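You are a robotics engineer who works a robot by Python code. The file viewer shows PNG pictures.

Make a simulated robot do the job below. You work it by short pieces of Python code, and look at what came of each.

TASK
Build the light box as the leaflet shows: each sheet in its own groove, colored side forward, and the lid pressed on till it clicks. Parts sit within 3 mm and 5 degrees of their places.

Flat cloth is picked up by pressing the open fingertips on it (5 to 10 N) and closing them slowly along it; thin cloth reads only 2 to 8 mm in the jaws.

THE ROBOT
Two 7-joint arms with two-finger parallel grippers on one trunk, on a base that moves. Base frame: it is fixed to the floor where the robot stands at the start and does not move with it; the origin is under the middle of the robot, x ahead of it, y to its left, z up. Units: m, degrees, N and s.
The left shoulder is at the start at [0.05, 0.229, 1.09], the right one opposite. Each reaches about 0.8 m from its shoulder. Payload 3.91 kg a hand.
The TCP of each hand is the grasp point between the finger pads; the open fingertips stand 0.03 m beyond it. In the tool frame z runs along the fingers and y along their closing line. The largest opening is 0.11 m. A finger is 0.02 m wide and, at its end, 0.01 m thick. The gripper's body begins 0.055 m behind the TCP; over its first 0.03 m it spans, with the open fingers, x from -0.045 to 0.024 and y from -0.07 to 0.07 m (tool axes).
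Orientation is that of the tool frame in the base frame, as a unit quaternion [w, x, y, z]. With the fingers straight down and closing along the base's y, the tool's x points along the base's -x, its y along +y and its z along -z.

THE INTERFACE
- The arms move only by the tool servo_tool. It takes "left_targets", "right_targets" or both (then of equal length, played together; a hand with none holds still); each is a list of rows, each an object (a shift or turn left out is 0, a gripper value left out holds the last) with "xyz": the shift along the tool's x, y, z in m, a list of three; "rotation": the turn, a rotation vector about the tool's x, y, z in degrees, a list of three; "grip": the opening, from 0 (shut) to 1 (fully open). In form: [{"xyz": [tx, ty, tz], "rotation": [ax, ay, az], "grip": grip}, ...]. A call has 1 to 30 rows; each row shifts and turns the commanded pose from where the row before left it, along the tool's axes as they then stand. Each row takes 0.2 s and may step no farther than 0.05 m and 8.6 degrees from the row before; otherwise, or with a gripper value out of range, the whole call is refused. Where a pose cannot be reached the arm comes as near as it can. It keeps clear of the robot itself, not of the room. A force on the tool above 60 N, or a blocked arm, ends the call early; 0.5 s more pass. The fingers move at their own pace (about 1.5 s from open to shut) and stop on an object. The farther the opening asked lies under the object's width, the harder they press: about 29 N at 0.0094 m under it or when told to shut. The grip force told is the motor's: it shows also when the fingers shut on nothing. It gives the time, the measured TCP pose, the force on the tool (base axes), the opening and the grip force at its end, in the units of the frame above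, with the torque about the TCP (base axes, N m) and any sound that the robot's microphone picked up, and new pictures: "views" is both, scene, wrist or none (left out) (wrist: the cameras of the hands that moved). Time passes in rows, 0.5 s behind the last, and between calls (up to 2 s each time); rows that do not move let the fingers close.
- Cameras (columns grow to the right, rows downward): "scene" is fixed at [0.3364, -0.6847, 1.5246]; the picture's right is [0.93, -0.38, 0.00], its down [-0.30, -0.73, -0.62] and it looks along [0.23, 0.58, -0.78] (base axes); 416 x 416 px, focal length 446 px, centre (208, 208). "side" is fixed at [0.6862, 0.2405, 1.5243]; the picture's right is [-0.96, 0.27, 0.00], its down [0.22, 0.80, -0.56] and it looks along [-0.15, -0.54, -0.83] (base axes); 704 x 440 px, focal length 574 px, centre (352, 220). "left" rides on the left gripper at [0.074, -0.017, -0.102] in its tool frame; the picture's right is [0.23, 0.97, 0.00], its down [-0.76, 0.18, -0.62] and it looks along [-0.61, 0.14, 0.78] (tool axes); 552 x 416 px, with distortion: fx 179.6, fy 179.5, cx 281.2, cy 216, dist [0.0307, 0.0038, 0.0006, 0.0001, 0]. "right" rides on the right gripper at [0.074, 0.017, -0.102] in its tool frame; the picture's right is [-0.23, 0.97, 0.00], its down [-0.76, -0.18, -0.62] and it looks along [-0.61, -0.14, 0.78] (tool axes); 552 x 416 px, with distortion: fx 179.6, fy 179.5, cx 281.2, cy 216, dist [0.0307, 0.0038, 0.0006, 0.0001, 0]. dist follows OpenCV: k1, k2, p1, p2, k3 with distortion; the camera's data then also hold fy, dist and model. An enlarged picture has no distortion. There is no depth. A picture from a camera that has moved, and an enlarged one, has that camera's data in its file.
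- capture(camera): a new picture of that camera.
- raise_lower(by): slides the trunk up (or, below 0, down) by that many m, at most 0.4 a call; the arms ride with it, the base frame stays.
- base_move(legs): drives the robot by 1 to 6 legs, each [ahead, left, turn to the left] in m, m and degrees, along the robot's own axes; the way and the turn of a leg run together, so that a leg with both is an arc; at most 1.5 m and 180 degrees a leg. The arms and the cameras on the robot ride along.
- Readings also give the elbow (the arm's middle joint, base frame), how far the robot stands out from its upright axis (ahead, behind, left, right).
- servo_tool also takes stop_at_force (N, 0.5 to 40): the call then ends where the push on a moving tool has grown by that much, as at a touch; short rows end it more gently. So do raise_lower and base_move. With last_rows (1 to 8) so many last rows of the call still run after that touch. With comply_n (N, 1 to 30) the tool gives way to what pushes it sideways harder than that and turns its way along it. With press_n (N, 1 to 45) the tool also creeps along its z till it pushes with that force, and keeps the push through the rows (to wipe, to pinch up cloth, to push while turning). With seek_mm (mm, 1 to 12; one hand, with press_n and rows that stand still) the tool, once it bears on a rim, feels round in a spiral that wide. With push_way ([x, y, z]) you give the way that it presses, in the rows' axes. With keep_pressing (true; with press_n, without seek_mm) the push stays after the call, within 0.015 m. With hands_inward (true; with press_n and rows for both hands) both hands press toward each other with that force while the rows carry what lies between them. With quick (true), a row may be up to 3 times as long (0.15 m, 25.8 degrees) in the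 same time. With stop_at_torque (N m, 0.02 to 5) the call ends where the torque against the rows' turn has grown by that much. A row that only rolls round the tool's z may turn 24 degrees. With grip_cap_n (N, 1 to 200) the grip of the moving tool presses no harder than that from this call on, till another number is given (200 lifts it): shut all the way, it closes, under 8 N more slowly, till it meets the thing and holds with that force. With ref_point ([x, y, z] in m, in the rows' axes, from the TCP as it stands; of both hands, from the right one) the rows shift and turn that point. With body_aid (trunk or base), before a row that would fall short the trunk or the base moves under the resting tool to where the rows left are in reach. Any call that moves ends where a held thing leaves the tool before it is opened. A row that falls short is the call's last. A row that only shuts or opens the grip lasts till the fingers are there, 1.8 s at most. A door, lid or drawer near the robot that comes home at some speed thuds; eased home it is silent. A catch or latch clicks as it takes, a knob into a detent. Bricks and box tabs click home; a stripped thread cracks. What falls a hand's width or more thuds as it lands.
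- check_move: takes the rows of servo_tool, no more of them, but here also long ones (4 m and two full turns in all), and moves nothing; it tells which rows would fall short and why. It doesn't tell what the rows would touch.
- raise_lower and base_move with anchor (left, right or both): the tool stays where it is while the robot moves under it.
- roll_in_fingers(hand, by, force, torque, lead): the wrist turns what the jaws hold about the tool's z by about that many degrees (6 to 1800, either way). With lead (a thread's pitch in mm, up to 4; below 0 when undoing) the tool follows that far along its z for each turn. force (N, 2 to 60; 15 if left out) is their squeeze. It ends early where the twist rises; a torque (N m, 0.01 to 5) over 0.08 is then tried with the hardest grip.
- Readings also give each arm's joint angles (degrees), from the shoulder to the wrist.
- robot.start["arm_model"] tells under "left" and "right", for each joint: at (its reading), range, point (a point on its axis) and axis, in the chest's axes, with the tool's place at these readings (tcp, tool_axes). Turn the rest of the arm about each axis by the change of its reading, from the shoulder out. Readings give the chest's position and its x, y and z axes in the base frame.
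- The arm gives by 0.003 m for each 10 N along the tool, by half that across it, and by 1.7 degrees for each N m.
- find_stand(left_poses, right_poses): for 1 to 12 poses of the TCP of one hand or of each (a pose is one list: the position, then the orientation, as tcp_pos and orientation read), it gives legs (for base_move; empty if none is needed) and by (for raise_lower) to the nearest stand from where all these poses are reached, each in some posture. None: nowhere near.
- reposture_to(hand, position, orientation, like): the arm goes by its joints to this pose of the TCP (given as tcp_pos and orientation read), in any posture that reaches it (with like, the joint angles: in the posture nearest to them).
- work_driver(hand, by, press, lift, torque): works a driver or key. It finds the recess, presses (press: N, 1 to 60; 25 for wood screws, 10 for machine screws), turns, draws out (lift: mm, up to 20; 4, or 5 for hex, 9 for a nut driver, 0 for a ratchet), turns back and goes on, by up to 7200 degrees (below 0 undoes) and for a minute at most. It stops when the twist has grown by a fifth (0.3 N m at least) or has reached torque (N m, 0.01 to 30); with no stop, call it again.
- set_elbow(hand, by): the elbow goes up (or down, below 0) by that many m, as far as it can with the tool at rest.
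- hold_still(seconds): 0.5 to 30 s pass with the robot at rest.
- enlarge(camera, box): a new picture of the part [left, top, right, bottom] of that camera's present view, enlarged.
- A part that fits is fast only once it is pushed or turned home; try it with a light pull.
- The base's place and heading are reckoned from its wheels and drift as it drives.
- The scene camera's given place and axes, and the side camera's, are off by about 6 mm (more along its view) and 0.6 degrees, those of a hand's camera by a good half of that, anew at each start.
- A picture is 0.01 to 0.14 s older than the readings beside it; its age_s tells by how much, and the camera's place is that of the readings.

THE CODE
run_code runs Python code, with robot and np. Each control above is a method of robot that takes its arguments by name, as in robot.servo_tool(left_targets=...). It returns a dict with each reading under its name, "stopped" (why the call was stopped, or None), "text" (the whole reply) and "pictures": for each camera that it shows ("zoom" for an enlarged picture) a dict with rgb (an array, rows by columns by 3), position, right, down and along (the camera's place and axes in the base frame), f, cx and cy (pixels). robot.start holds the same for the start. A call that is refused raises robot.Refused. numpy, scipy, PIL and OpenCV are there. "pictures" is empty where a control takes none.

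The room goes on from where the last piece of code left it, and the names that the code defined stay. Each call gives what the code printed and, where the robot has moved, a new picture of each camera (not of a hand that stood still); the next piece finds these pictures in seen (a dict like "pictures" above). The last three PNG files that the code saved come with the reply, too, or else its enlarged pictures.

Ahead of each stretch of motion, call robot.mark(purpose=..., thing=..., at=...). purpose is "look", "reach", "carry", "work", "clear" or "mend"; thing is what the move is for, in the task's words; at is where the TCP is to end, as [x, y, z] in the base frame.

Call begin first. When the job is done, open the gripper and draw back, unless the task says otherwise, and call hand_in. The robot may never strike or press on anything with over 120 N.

Request:
begin()

```text
The code runs in /workdir/runs/start0.
time_s: 0.0
left_tcp_pos: [0.4681, 0.0241, 1.0557]
left_orientation: [0.0, 0.0, 1.0, -0.001]
left_wrist_force: [0.4, 0.1, 0.8]
left_ft_torque: [0.01, -0.02, 0.0]
left_gripper_width: 0.1098
left_gripper_force: 0.1
left_joint angles: [107.0, 14.8, -85.2, 80.7, -74.9, 101.5, -111.8]
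left_elbow: [0.3415, 0.2903, 1.1804]
right_tcp_pos: [0.3736, -0.3004, 1.0352]
right_orientation: [0.0, -0.001, 1.0, 0.0]
right_wrist_force: [-0.1, 0.0, -0.1]
right_ft_torque: [0.01, -0.02, 0.04]
right_gripper_width: 0.11
right_gripper_force: 0.0
right_joint angles: [-18.2, 127.9, 27.1, 115.7, -55.6, 78.7, -142.7]
right_elbow: [0.132, -0.4681, 1.2728]
trunk travel left (down, up): [-0.31, 0.193]
robot x, y, heading: [-0.0001, 0.0022, -0.1]
stands out: [0.513, 0.295, 0.35, 0.543]
chest position: [-0.0009, -0.0009, 1.0899]
chest axes: [[1.0, 0.0, 0.0], [0.0, 1.0, 0.0], [0.0, 0.0, 1.0]]
at 0 s; pictures: scene, right, left, side
```

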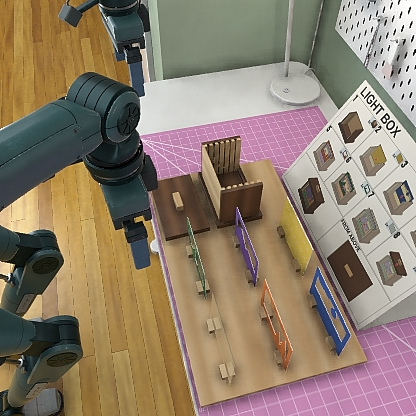

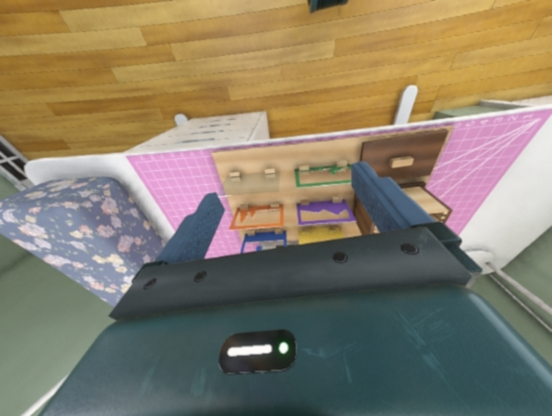

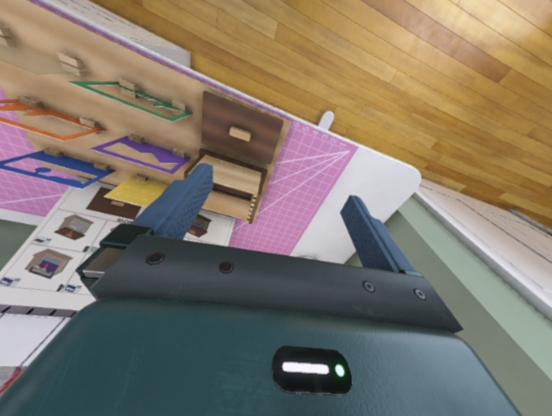

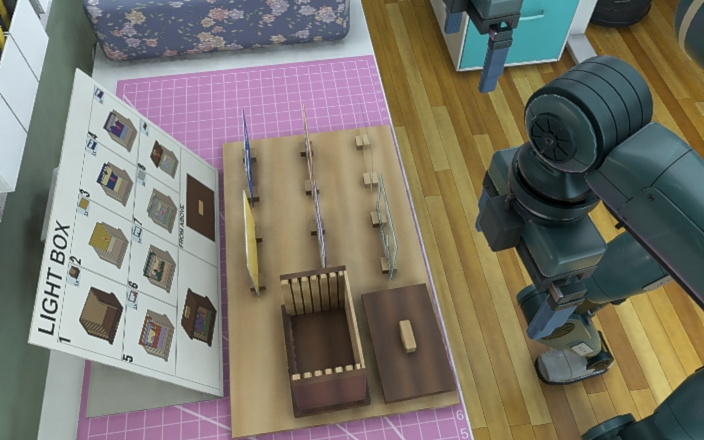

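```python
from PIL import Image
import os
print(os.getcwd())
print(robot.start.keys())
for k,v in robot.start['pictures'].items():
    print(k,{a:(b if a!='rgb' else b.shape) for a,b in v.items()})
def zoom(cam,box,name=None):
    r=robot.enlarge(camera=cam,box=list(box))
    p=r['pictures']['zoom']
    if name: Image.fromarray(p['rgb']).save(name)
    return p
p=zoom('scene',[280,70,416,206],'a.png'); print(p['rgb'].shape,{a:b for a,b in p.items() if a!='rgb'})
p=zoom('scene',[280,190,416,326],'b.png')
p=zoom('side',[20,60,240,400],'c.png');print(p['rgb'].shape)
```

```text
/workdir/runs/start0
dict_keys(['stopped', 'text', 'time_s', 'left_tcp_pos', 'left_orientation', 'left_wrist_force', 'left_ft_torque', 'left_gripper_width', 'left_gripper_force', 'left_joint angles', 'left_elbow', 'right_tcp_pos', 'right_orientation', 'right_wrist_force', 'right_ft_torque', 'right_gripper_width', 'right_gripper_force', 'right_joint angles', 'right_elbow', 'trunk travel left (down, up)', 'robot x, y, heading', 'stands out', 'chest position', 'chest axes', 'pictures', 'arm_model'])
scene {'position': array([ 0.3364, -0.6847,  1.5246]), 'right': array([ 0.9265, -0.3764,  0.    ]), 'down': array([-0.2951, -0.7264, -0.6207]), 'along': array([ 0.2336,  0.5751, -0.784 ]), 'f': 445.6, 'cx': 208.0, 'cy': 208.0, 'age_s': 0.062, 'rgb': (416, 416, 3)}
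right {'position': array([ 0.3009, -0.2824,  1.1379]), 'right': array([ 2.276e-01,  9.738e-01, -6.000e-04]), 'down': array([ 0.7628, -0.1779,  0.6216]), 'along': array([ 0.6051, -0.1419, -0.7834]), 'f': 179.6, 'cx': 281.2, 'cy': 216.0, 'fy': 179.5, 'dist': array([0.0307, 0.0038, 0.0006, 0.0001, 0.    ]), 'model': 'radial', 'age_s': 0.047, 'rgb': (416, 552, 3)}
left {'position': array([0.3936, 0.007 , 1.1581]), 'right': array([-0.2276,  0.9738,  0.0011]), 'down': array([0.7622, 0.1774, 0.6225]), 'along': array([ 0.606 ,  0.1425, -0.7826]), 'f': 179.6, 'cx': 281.2, 'cy': 216.0, 'fy': 179.5, 'dist': array([0.0307, 0.0038, 0.0006, 0.0001, 0.    ]), 'model': 'radial', 'age_s': 0.042, 'rgb': (416, 552, 3)}
side {'position': array([0.6862, 0.2405, 1.5243]), 'right': array([-0.9626,  0.271 ,  0.    ]), 'down': array([ 0.2249,  0.7988, -0.558 ]), 'along': array([-0.1512, -0.5371, -0.8299]), 'f': 573.8, 'cx': 352.0, 'cy': 220.0, 'age_s': 0.047, 'rgb': (440, 704, 3)}
(416, 416, 3) {'position': array([ 0.3364, -0.6847,  1.5246]), 'right': array([ 0.9265, -0.3764,  0.    ]), 'down': array([-0.2951, -0.7264, -0.6207]), 'along': array([ 0.2336,  0.5751, -0.784 ]), 'f': 1363.1, 'cx': -220.2, 'cy': 422.1, 'age_s': 0.062}
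(440, 704, 3)
at 0 s; pictures: a.png, b.png, c.png
```

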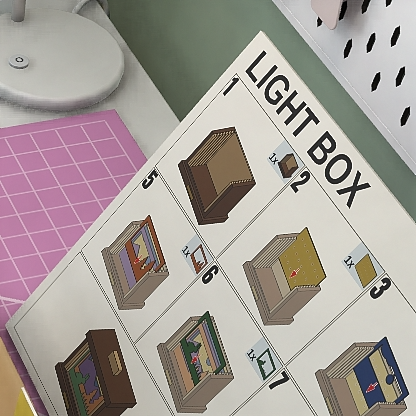

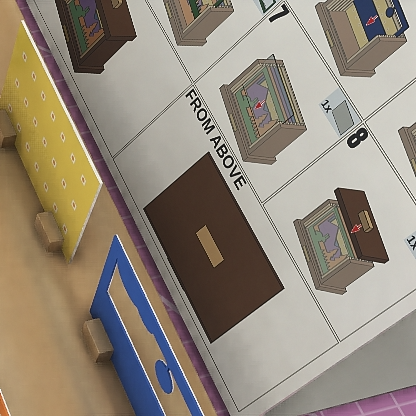

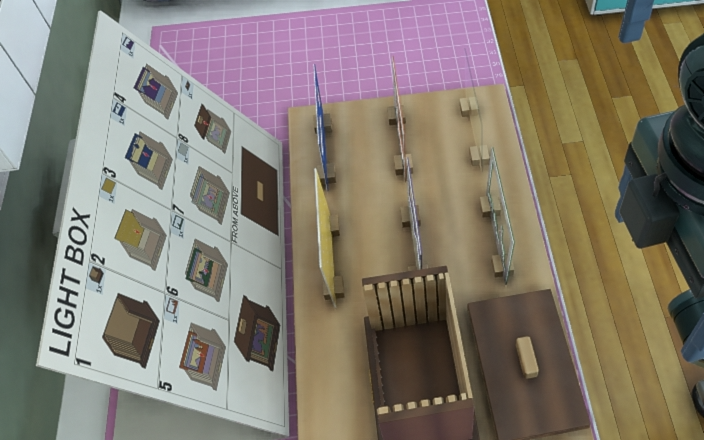

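```python
import cv2, time
CAM={k:robot.start['pictures'][k] for k in ('scene','side')}
def mosaic(cam,box,S=6):
    c=CAM[cam]; H,W=c['rgb'].shape[:2]
    tw,th=W/S,H/S
    x0,y0,x1,y1=box
    out=np.zeros((int((y1-y0)*S),int((x1-x0)*S),3),np.float32); wt=np.zeros(out.shape[:2],np.float32)
    F=c['f']*S; CX=(c['cx']-x0)*S; CY=(c['cy']-y0)*S
    nx=max(1,int(np.ceil((x1-x0-tw)/(tw-4)))+1); ny=max(1,int(np.ceil((y1-y0-th)/(th-4)))+1)
    for y in np.linspace(y0,max(y0,y1-th),ny):
        for x in np.linspace(x0,max(x0,x1-tw),nx):
            b=[int(x),int(y),int(x)+int(round(tw)),int(y)+int(round(th))]
            p=zoom(cam,b)
            s=F/p['f']
            # pixel centres at +0.5
            M=np.array([[s,0,CX-p['cx']*s+0.5*s-0.5],[0,s,CY-p['cy']*s+0.5*s-0.5]])
            out+=cv2.warpAffine(p['rgb'].astype(np.float32),M,out.shape[1::-1],flags=cv2.INTER_LINEAR)
            wt+=cv2.warpAffine(np.ones(p['rgb'].shape[:2],np.float32),M,out.shape[1::-1],flags=cv2.INTER_LINEAR)
    out=(out/np.maximum(wt,1e-3)[...,None]).clip(0,255).astype(np.uint8)
    d=dict(c); d.update(rgb=out,f=F,cx=CX,cy=CY)
    return d
t=time.time()
MS=mosaic('scene',[140,70,416,416]); MD=mosaic('side',[20,60,480,440])
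print(time.time()-t, MS['rgb'].shape, MD['rgb'].shape)
Image.fromarray(MS['rgb']).save('ms.png'); Image.fromarray(MD['rgb']).save('md.png')
```

```text
39.54576635360718 (2076, 1656, 3) (2280, 2760, 3)
at 0 s; pictures: none, as the robot has not moved
```

View /workdir/runs/start0/ms.png

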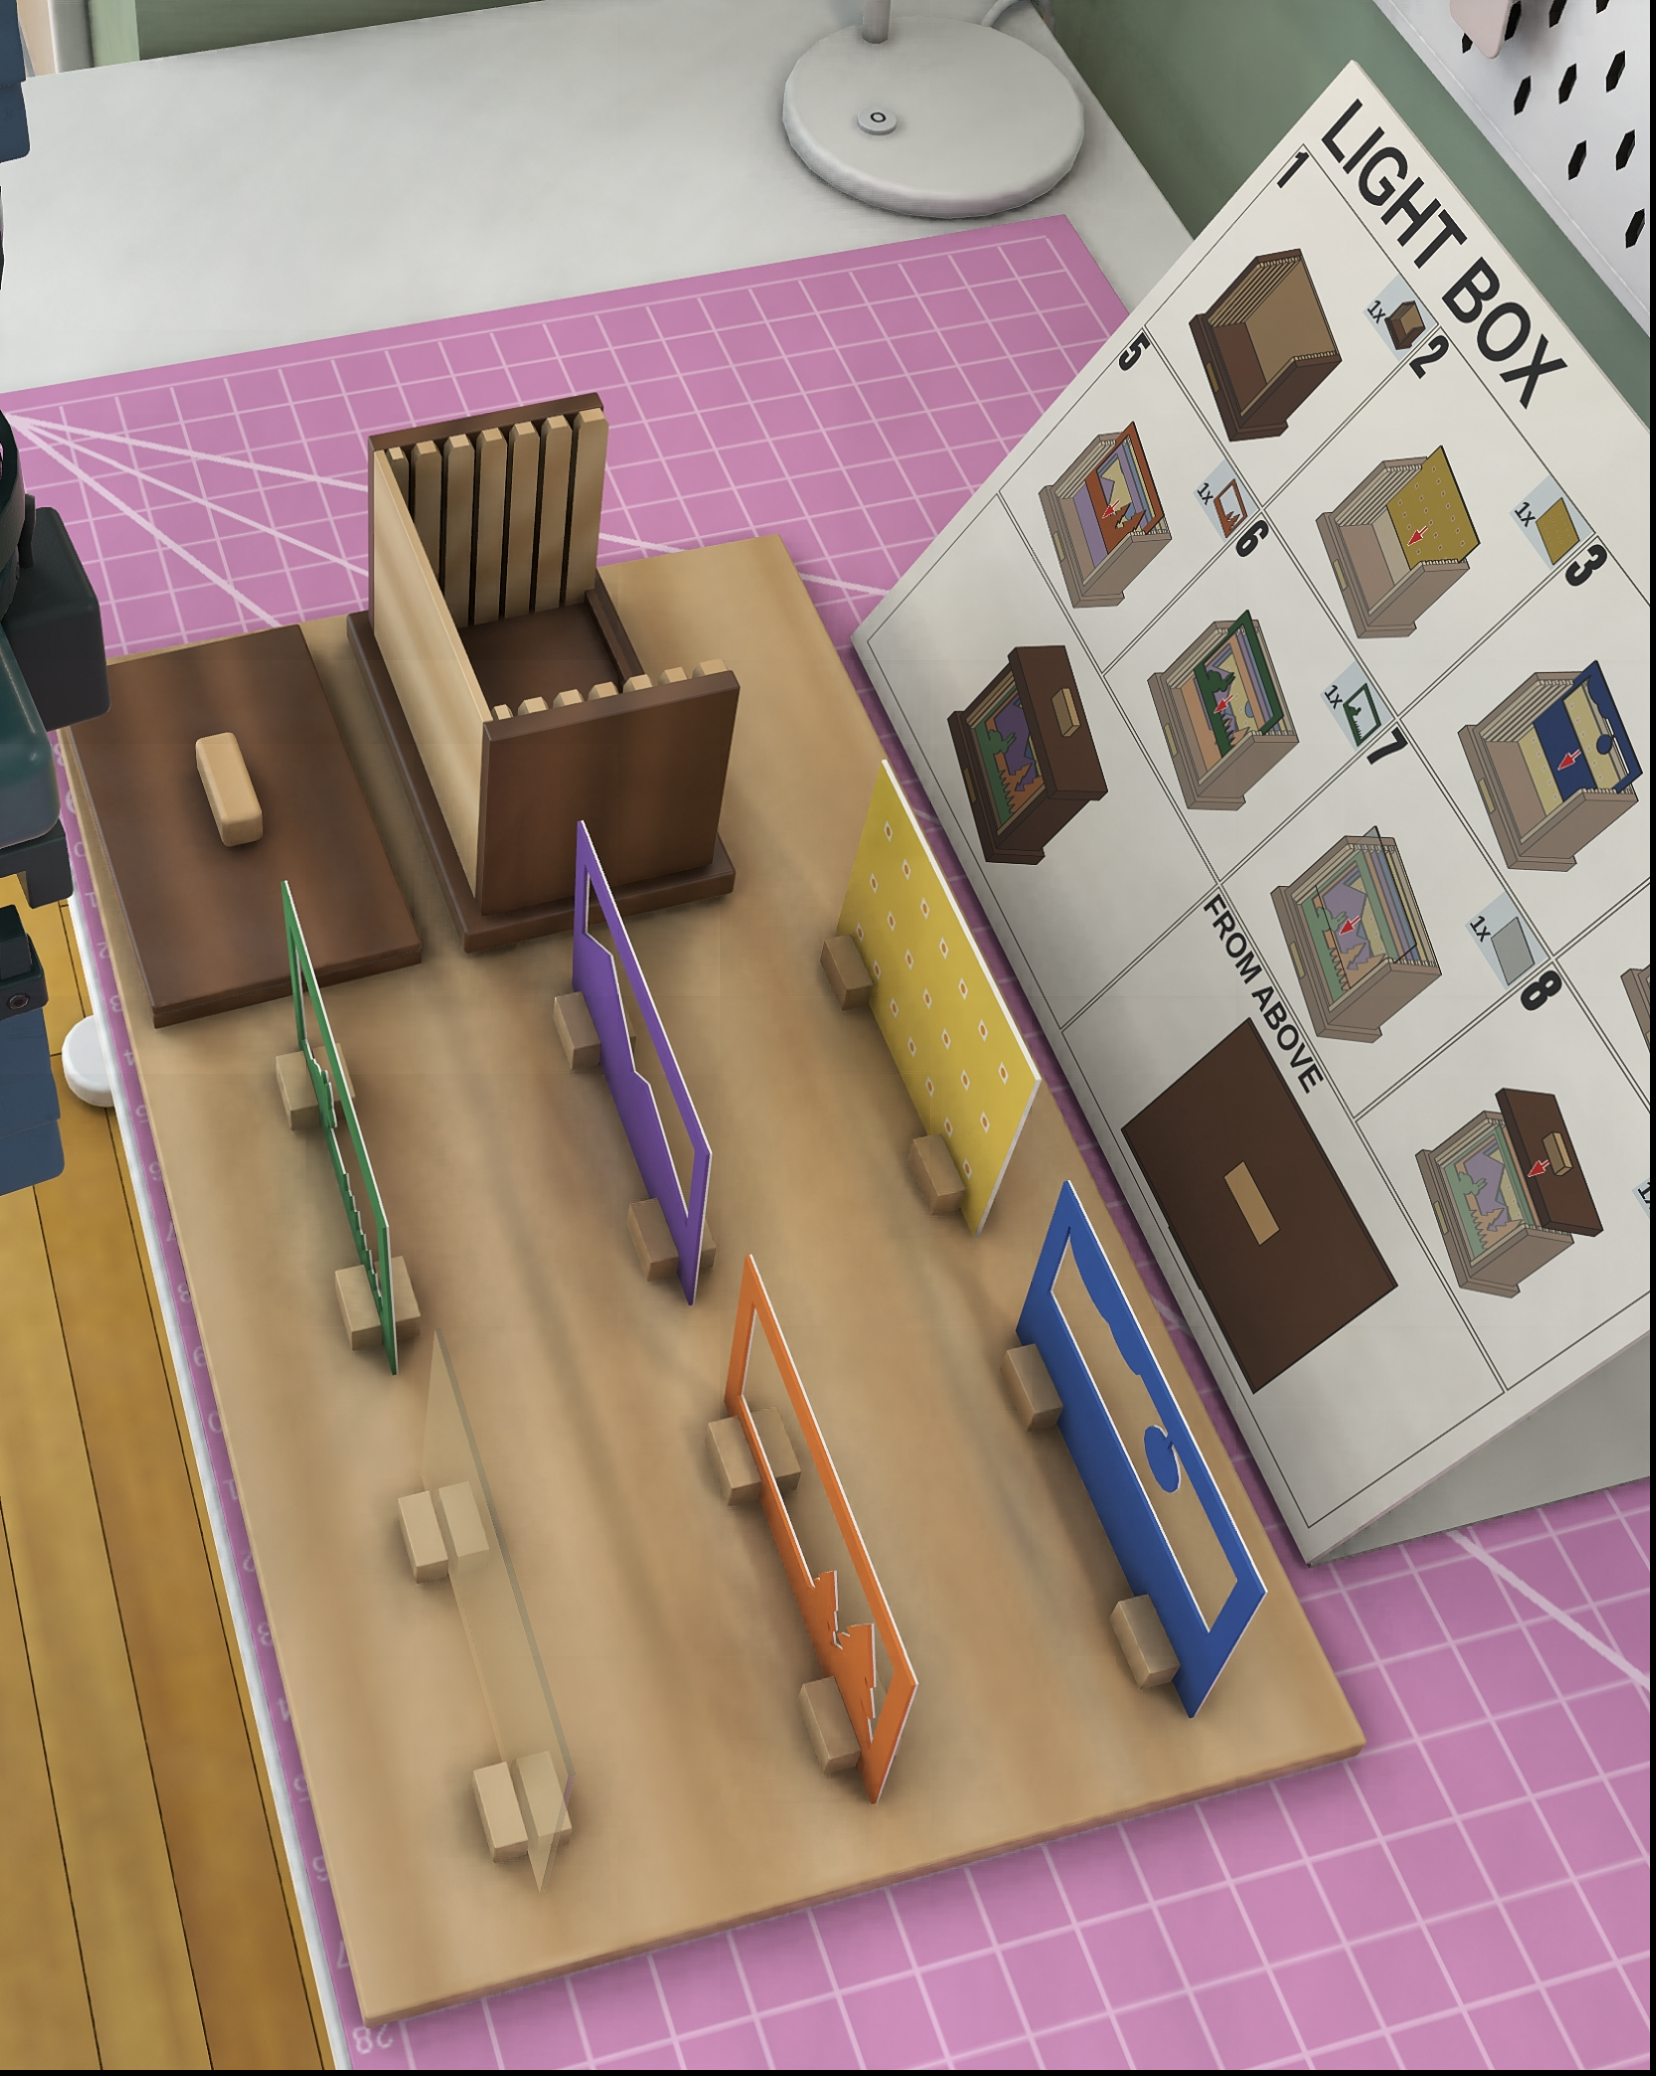

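View /workdir/runs/start0/md.png

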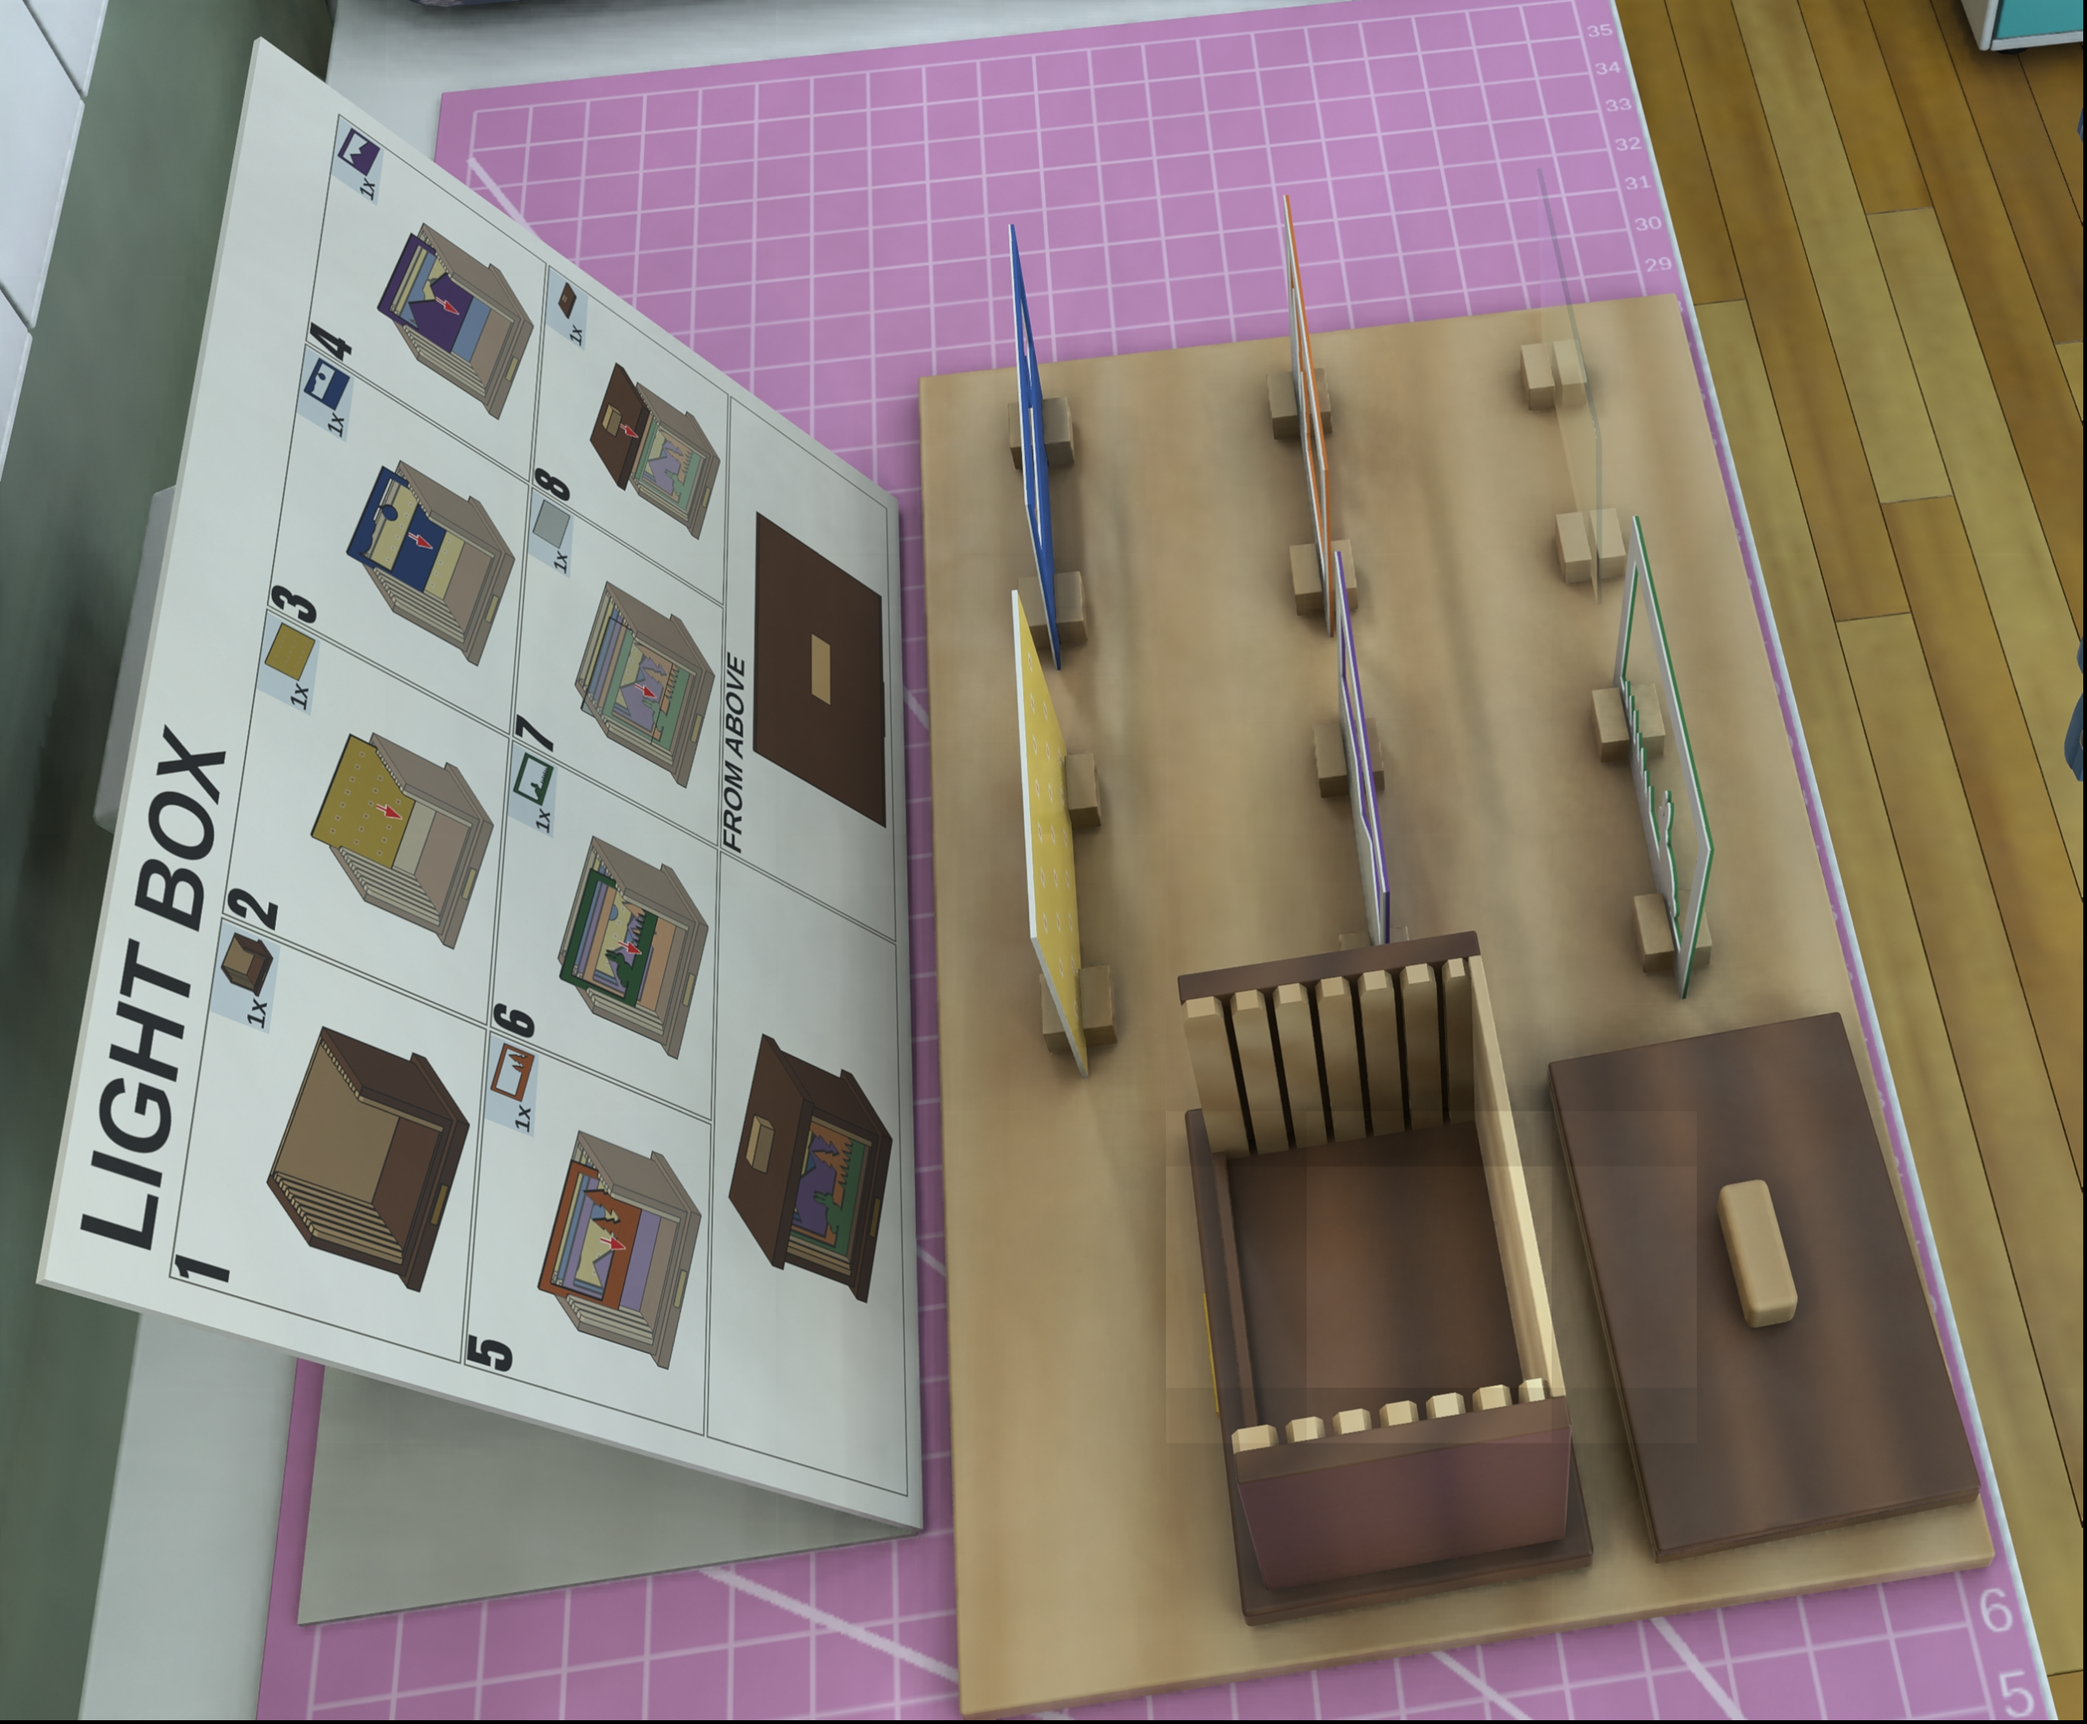

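```python
k=2760/2102
src=np.float32([[45,1290],[265,40],[905,505],[928,1538]])*k
W,H=2200,1600
Hm=cv2.getPerspectiveTransform(src.astype(np.float32),np.float32([[0,0],[W,0],[W,H],[0,H]]))
L=cv2.warpPerspective(MD['rgb'],Hm,(W,H),flags=cv2.INTER_CUBIC)
Image.fromarray(L).save('leaf.png')
print(robot.start['arm_model'])
```

```text
{'left': {'at': [107.04, 14.78, -85.16, 80.72, -74.94, 101.47, -111.83], 'range': [[-66.0, 170.0], [-23.0, 147.0], [-147.0, 147.0], [2.0, 144.0], [-164.0, 164.0], [-115.0, 115.0], [-172.0, 172.0]], 'point': [[0.05, 0.1646, 0.0], [0.05, 0.229, 0.0], [0.136, 0.2527, 0.0264], [0.3409, 0.2888, 0.091], [0.3935, 0.2096, 0.1151], [0.4678, 0.024, 0.1557], [0.4678, 0.024, 0.1007]], 'axis': [[0.0, -1.0, 0.0], [-0.2931, 0.0, 0.9561], [-0.9245, -0.2551, -0.2834], [0.3126, -0.0816, -0.9464], [-0.3644, 0.9098, -0.1989], [0.9283, 0.3718, 0.0], [0.0, 0.0, 1.0]], 'slides': [False, False, False, False, False, False, False], 'tcp': [0.4678, 0.024, -0.0343], 'tool_axes': [[-1.0, 0.0, 0.0], [0.0, 1.0, 0.0], [0.0, 0.0, -1.0]]}, 'right': {'at': [-18.17, 127.91, 27.14, 115.7, -55.6, 78.74, -142.69], 'range': [[-66.0, 170.0], [-23.0, 147.0], [-147.0, 147.0], [2.0, 144.0], [-164.0, 164.0], [-115.0, 115.0], [-172.0, 172.0]], 'point': [[0.05, -0.1646, 0.0], [0.05, -0.229, 0.0], [0.0678, -0.3024, 0.0543], [0.1285, -0.468, 0.1823], [0.2152, -0.4227, 0.1746], [0.3743, -0.3013, 0.1348], [0.3743, -0.3013, 0.0798]], 'axis': [[0.0, -1.0, 0.0], [-0.9501, 0.0, 0.3118], [0.1916, -0.789, 0.5838], [-0.2145, 0.5467, 0.8094], [0.7799, 0.5948, -0.1951], [-0.6064, 0.7952, 0.0002], [0.0, 0.0002, -1.0]], 'slides': [False, False, False, False, False, False, False], 'tcp': [0.3743, -0.3013, -0.0552], 'tool_axes': [[-1.0, -0.0003, 0.0], [-0.0003, 1.0, 0.0002], [0.0, 0.0002, -1.0]]}}
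at 0 s; pictures: none, as the robot has not moved
```

View /workdir/runs/start0/leaf.png

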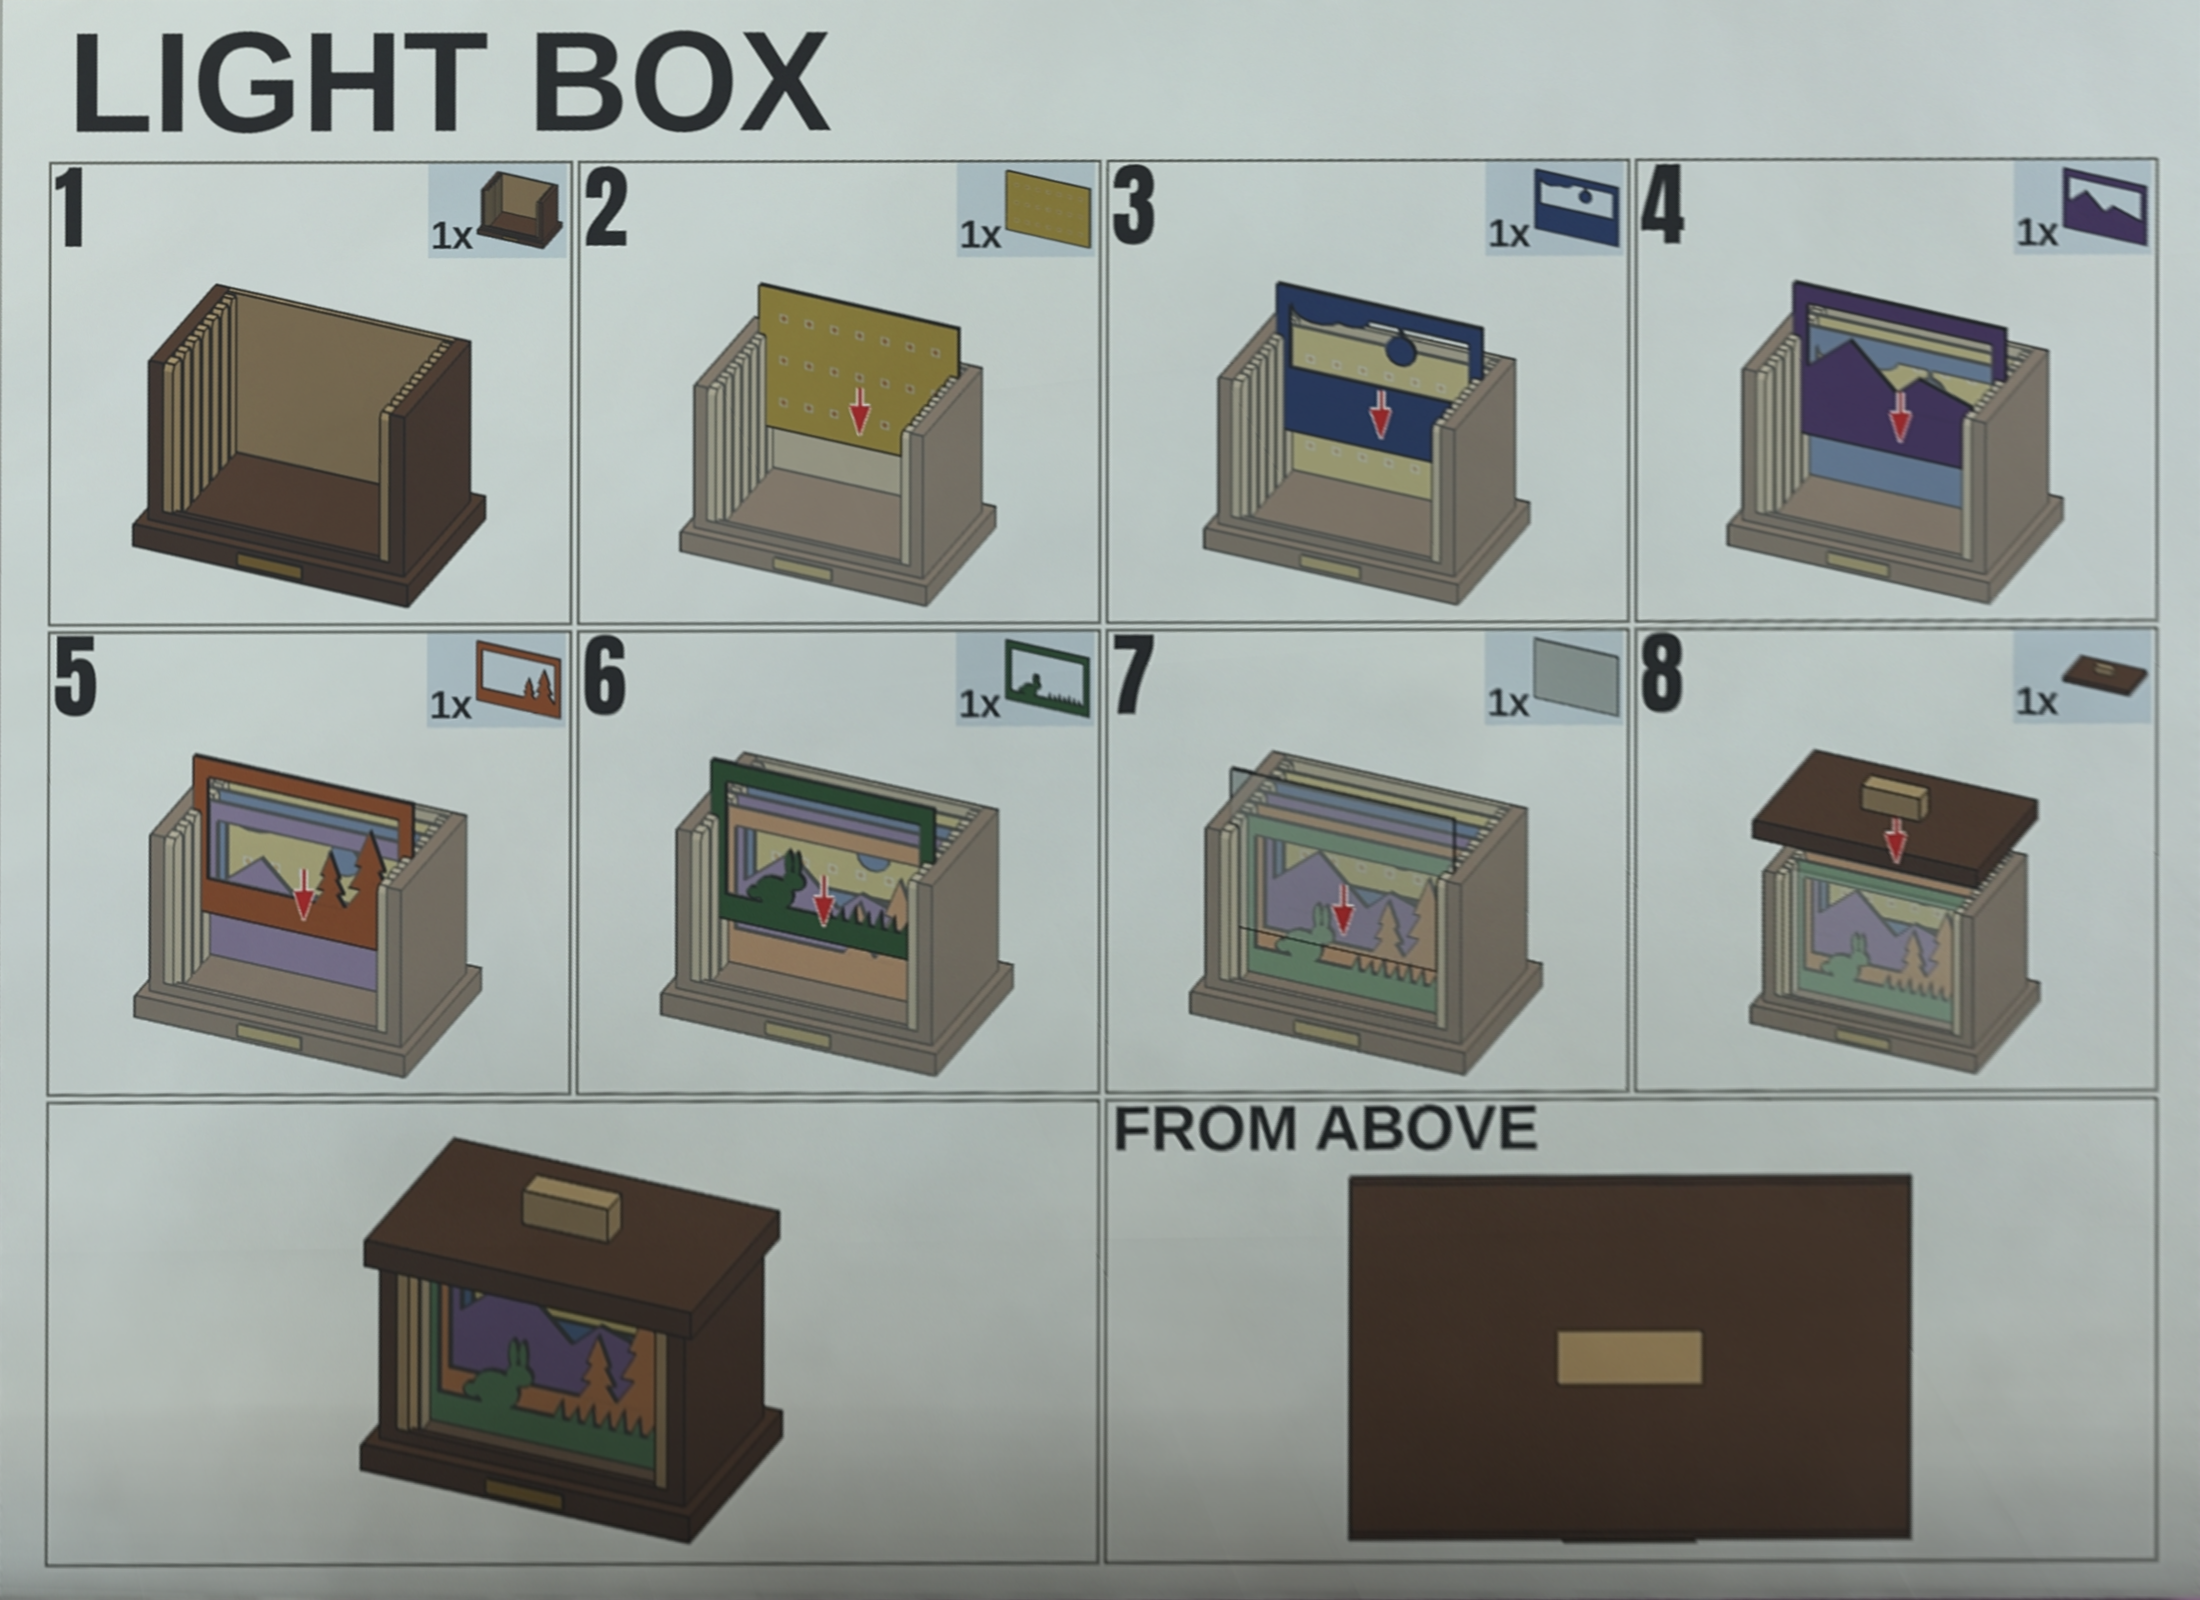

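```python
Z={}
Z['L0a']=zoom('left',[150,85,330,221],'l0a.png')
Z['L0b']=zoom('left',[30,60,230,211],'l0b.png')
Z['R0a']=zoom('right',[200,130,360,251],'r0a.png')
Z['R0b']=zoom('right',[320,115,480,236])
for k_,p in Z.items(): print(k_,{a:b for a,b in p.items() if a!='rgb'},p['rgb'].shape)
```

```text
L0a {'position': array([0.3936, 0.007 , 1.1581]), 'right': array([-0.2276,  0.9738,  0.0011]), 'down': array([0.7622, 0.1774, 0.6225]), 'along': array([ 0.606 ,  0.1425, -0.7826]), 'f': 557.8, 'cx': 400.7, 'cy': 400.9, 'age_s': 0.042} (417, 552, 3)
L0b {'position': array([0.3936, 0.007 , 1.1581]), 'right': array([-0.2276,  0.9738,  0.0011]), 'down': array([0.7622, 0.1774, 0.6225]), 'along': array([ 0.606 ,  0.1425, -0.7826]), 'f': 508.3, 'cx': 680.8, 'cy': 430.8, 'age_s': 0.042} (417, 552, 3)
R0a {'position': array([ 0.3009, -0.2824,  1.1379]), 'right': array([ 2.276e-01,  9.738e-01, -6.000e-04]), 'down': array([ 0.7628, -0.1779,  0.6216]), 'along': array([ 0.6051, -0.1419, -0.7834]), 'f': 621.7, 'cx': 280.0, 'cy': 296.0, 'age_s': 0.047} (417, 552, 3)
R0b {'position': array([ 0.3009, -0.2824,  1.1379]), 'right': array([ 2.276e-01,  9.738e-01, -6.000e-04]), 'down': array([ 0.7628, -0.1779,  0.6216]), 'along': array([ 0.6051, -0.1419, -0.7834]), 'f': 624.6, 'cx': -123.2, 'cy': 347.6, 'age_s': 0.047} (417, 552, 3)
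at 0 s; pictures: l0a.png, l0b.png, r0a.png
```

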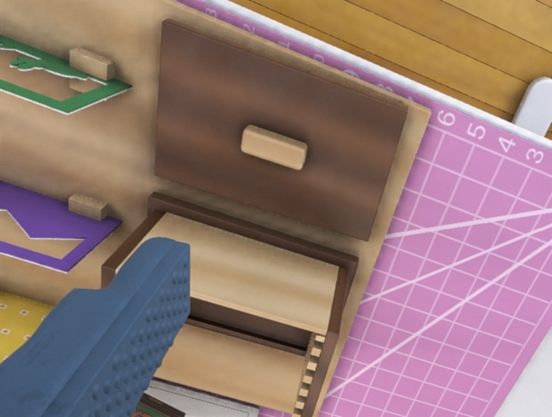

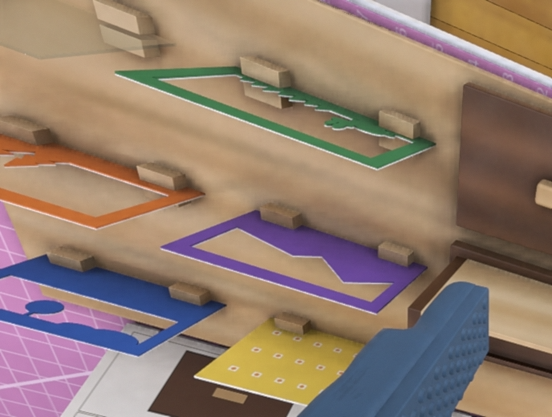

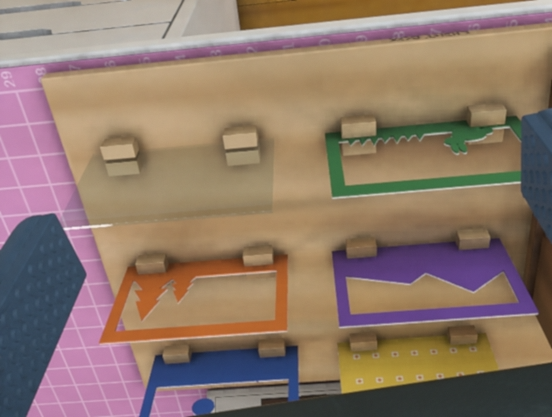

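```python
Z['S0r']=zoom('scene',[100,205,170,275]);Z['S0l']=zoom('scene',[100,35,170,105])
Z['D0r']=zoom('side',[420,10,560,98]);Z['D0l']=zoom('side',[480,260,620,348])
Image.fromarray(np.hstack([Z['S0r']['rgb'],Z['S0l']['rgb']])).save('a.png')
Image.fromarray(np.vstack([Z['D0r']['rgb'],Z['D0l']['rgb']])).save('b.png')
Image.fromarray(Z['R0b']['rgb']).save('c.png')
```

```text
at 0 s; pictures: a.png, b.png, c.png
```

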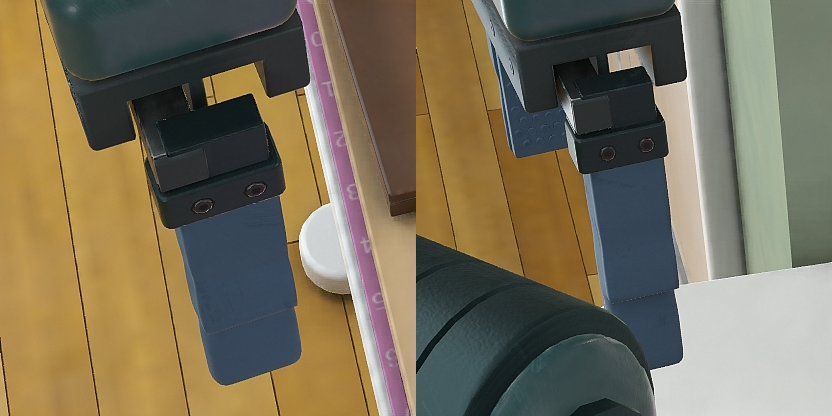

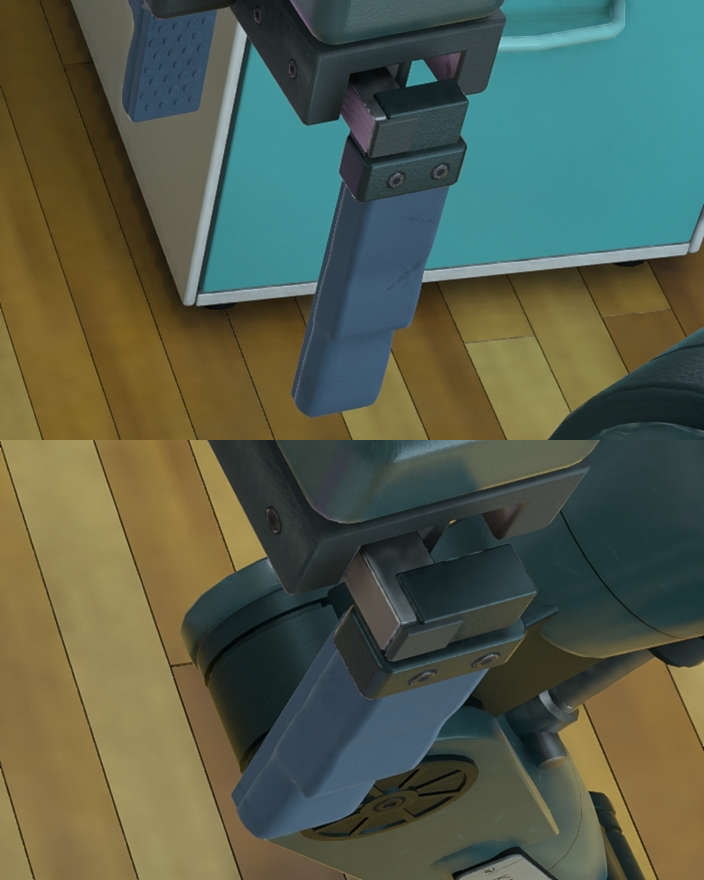

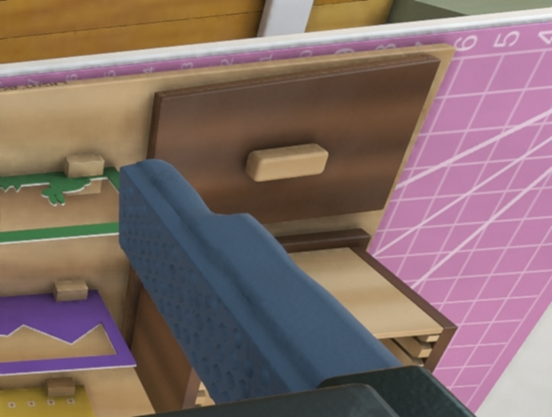

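```python
Z['MS']=MS; Z['MD']=MD
OBS={}
OBS['MS']=dict(yel_tp=(885,761),yel_tm=(1039,1081),yel_bm=(978,1235),blu_tp=(1069,1181),blu_tm=(1266,1591),blu_bm=(1192,1717),
 pur_tp=(582,821),pur_tm=(710,1153),pur_bm=(691,1304),ora_tp=(751,1255),ora_tm=(916,1685),ora_bm=(875,1803),
 gre_tp=(286,881),gre_tm=(387,1226),gre_bm=(394,1373),cle_tp=(437,1329),cle_tm=(571,1777),cle_bm=(540,1890),
 box_bp=(369,436),box_fp=(599,393),box_bm=(487,741),box_fm=(739,686),brd_pp=(779,534),brd_pm=(1365,1742),brd_mm=(367,2016),
 lid_pp=(301,624),lid_pm=(421,945),lid_mm=(153,1009))
d=dict(yel_tm=(1023,595),yel_tp=(1041,946),yel_bp=(1092,1083),blu_tm=(1019,226),blu_tp=(1035,510),blu_bp=(1066,673),
 ora_tm=(1296,197),ora_tp=(1335,473),ora_bp=(1341,639),pur_tm=(1348,556),pur_tp=(1396,898),gre_tm=(1648,520),gre_tp=(1723,854),gre_bp=(1696,1004),
 cle_tm=(1550,170),cle_tp=(1610,438),cle_bp=(1610,607),box_fm=(1187,984),box_bm=(1487,937),box_fp=(1247,1494),box_bp=(1583,1437),
 brd_pm=(926,380),brd_mm=(1687,295),brd_pp=(969,1727),brd_mp=(2009,1565),lid_pm=(1560,1072),lid_mm=(1853,1019),lid_pp=(1670,1565),lid_mp=(1995,1500))
OBS['MD']={a:(round(b[0]*k,1),round(b[1]*k,1)) for a,b in d.items()}
def sheet(pic,pts,name,r=20,s=6,cols=6,gain=True):
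    tiles=[]
    for a,(u,v) in pts.items():
        M=np.array([[s,0,-(u-r)*s+0.5*s-0.5],[0,s,-(v-r)*s+0.5*s-0.5]])
        t=cv2.warpAffine(pic['rgb'],M,(2*r*s,2*r*s),flags=cv2.INTER_CUBIC,borderMode=cv2.BORDER_REPLICATE).astype(np.float32)
        if gain:
            lo,hi=np.percentile(t,0.5),np.percentile(t,99.8); t=(t-lo)/(hi-lo+1)*255
        t=t.clip(0,255).astype(np.uint8).copy()
        c=r*s
        for (x0,y0,x1,y1) in [(c-25,c,c-6,c),(c+6,c,c+25,c),(c,c-25,c,c-6),(c,c+6,c,c+25)]: cv2.line(t,(x0,y0),(x1,y1),(255,0,0),1)
        cv2.putText(t,f'{a} {u:.0f},{v:.0f}',(3,14),0,0.5,(0,255,255),1); cv2.rectangle(t,(0,0),(2*c-1,2*c-1),(0,0,0),1)
        tiles.append(t)
    while len(tiles)%cols: tiles.append(np.zeros_like(tiles[0]))
    Image.fromarray(np.vstack([np.hstack(tiles[i:i+cols]) for i in range(0,len(tiles),cols)])).save(name)
sheet(MS,OBS['MS'],'s1.png'); sheet(MD,OBS['MD'],'s2.png')
def ray(p,uv):
    d=p['along']+p['right']*(uv[0]-p['cx'])/p['f']+p['down']*(uv[1]-p['cy'])/p['f']
    return np.array(p['position']),d/np.linalg.norm(d)
def tri(rs):
    A=np.zeros((3,3));b=np.zeros(3)
    for o,d in rs:
        P=np.eye(3)-np.outer(d,d);A+=P;b+=P@o
    x=np.linalg.solve(A,b)
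    return x,[np.linalg.norm(np.cross(x-o,d)) for o,d in rs]
np.set_printoptions(precision=4,suppress=True,linewidth=150)
for a in OBS['MS']:
    if a in OBS['MD']:
        x,e=tri([ray(MS,OBS['MS'][a]),ray(MD,OBS['MD'][a])]); print(a,x,round(e[0]*1000,1))
```

```text
yel_tp [ 0.72   -0.1893  0.8009] 1.0
yel_tm [ 0.7017 -0.3268  0.8017] 1.3
blu_tp [ 0.6914 -0.3627  0.8018] 1.3
blu_tm [ 0.6732 -0.4997  0.8032] 1.5
pur_tp [ 0.6087 -0.1751  0.8028] 0.5
pur_tm [ 0.5908 -0.3121  0.8034] 0.7
ora_tp [ 0.5865 -0.3494  0.8034] 0.7
ora_tm [ 0.5686 -0.4864  0.8033] 1.1
gre_tp [ 0.5042 -0.1619  0.8042] 0.0
gre_tm [ 0.4866 -0.2986  0.8043] 0.3
cle_tp [ 0.488  -0.3373  0.8048] 1.0
cle_tm [ 0.4706 -0.4738  0.8036] 1.2
box_bp [0.6039 0.0139 0.8201] 0.2
box_fp [0.6958 0.004  0.8188] 0.1
box_bm [ 0.5867 -0.1436  0.8208] 1.0
box_fm [ 0.6787 -0.1529  0.8201] 0.9
brd_pp [0.7927 0.0107 0.6986] 0.9
brd_pm [ 0.7229 -0.5266  0.7011] 2.5
brd_mm [ 0.4058 -0.4852  0.7039] 1.1
lid_pp [0.5772 0.0255 0.7143] 0.2
lid_pm [ 0.562  -0.1441  0.7144] 0.7
lid_mm [ 0.4593 -0.1352  0.7165] 0.4
at 0 s; pictures: s1.png, s2.png
```

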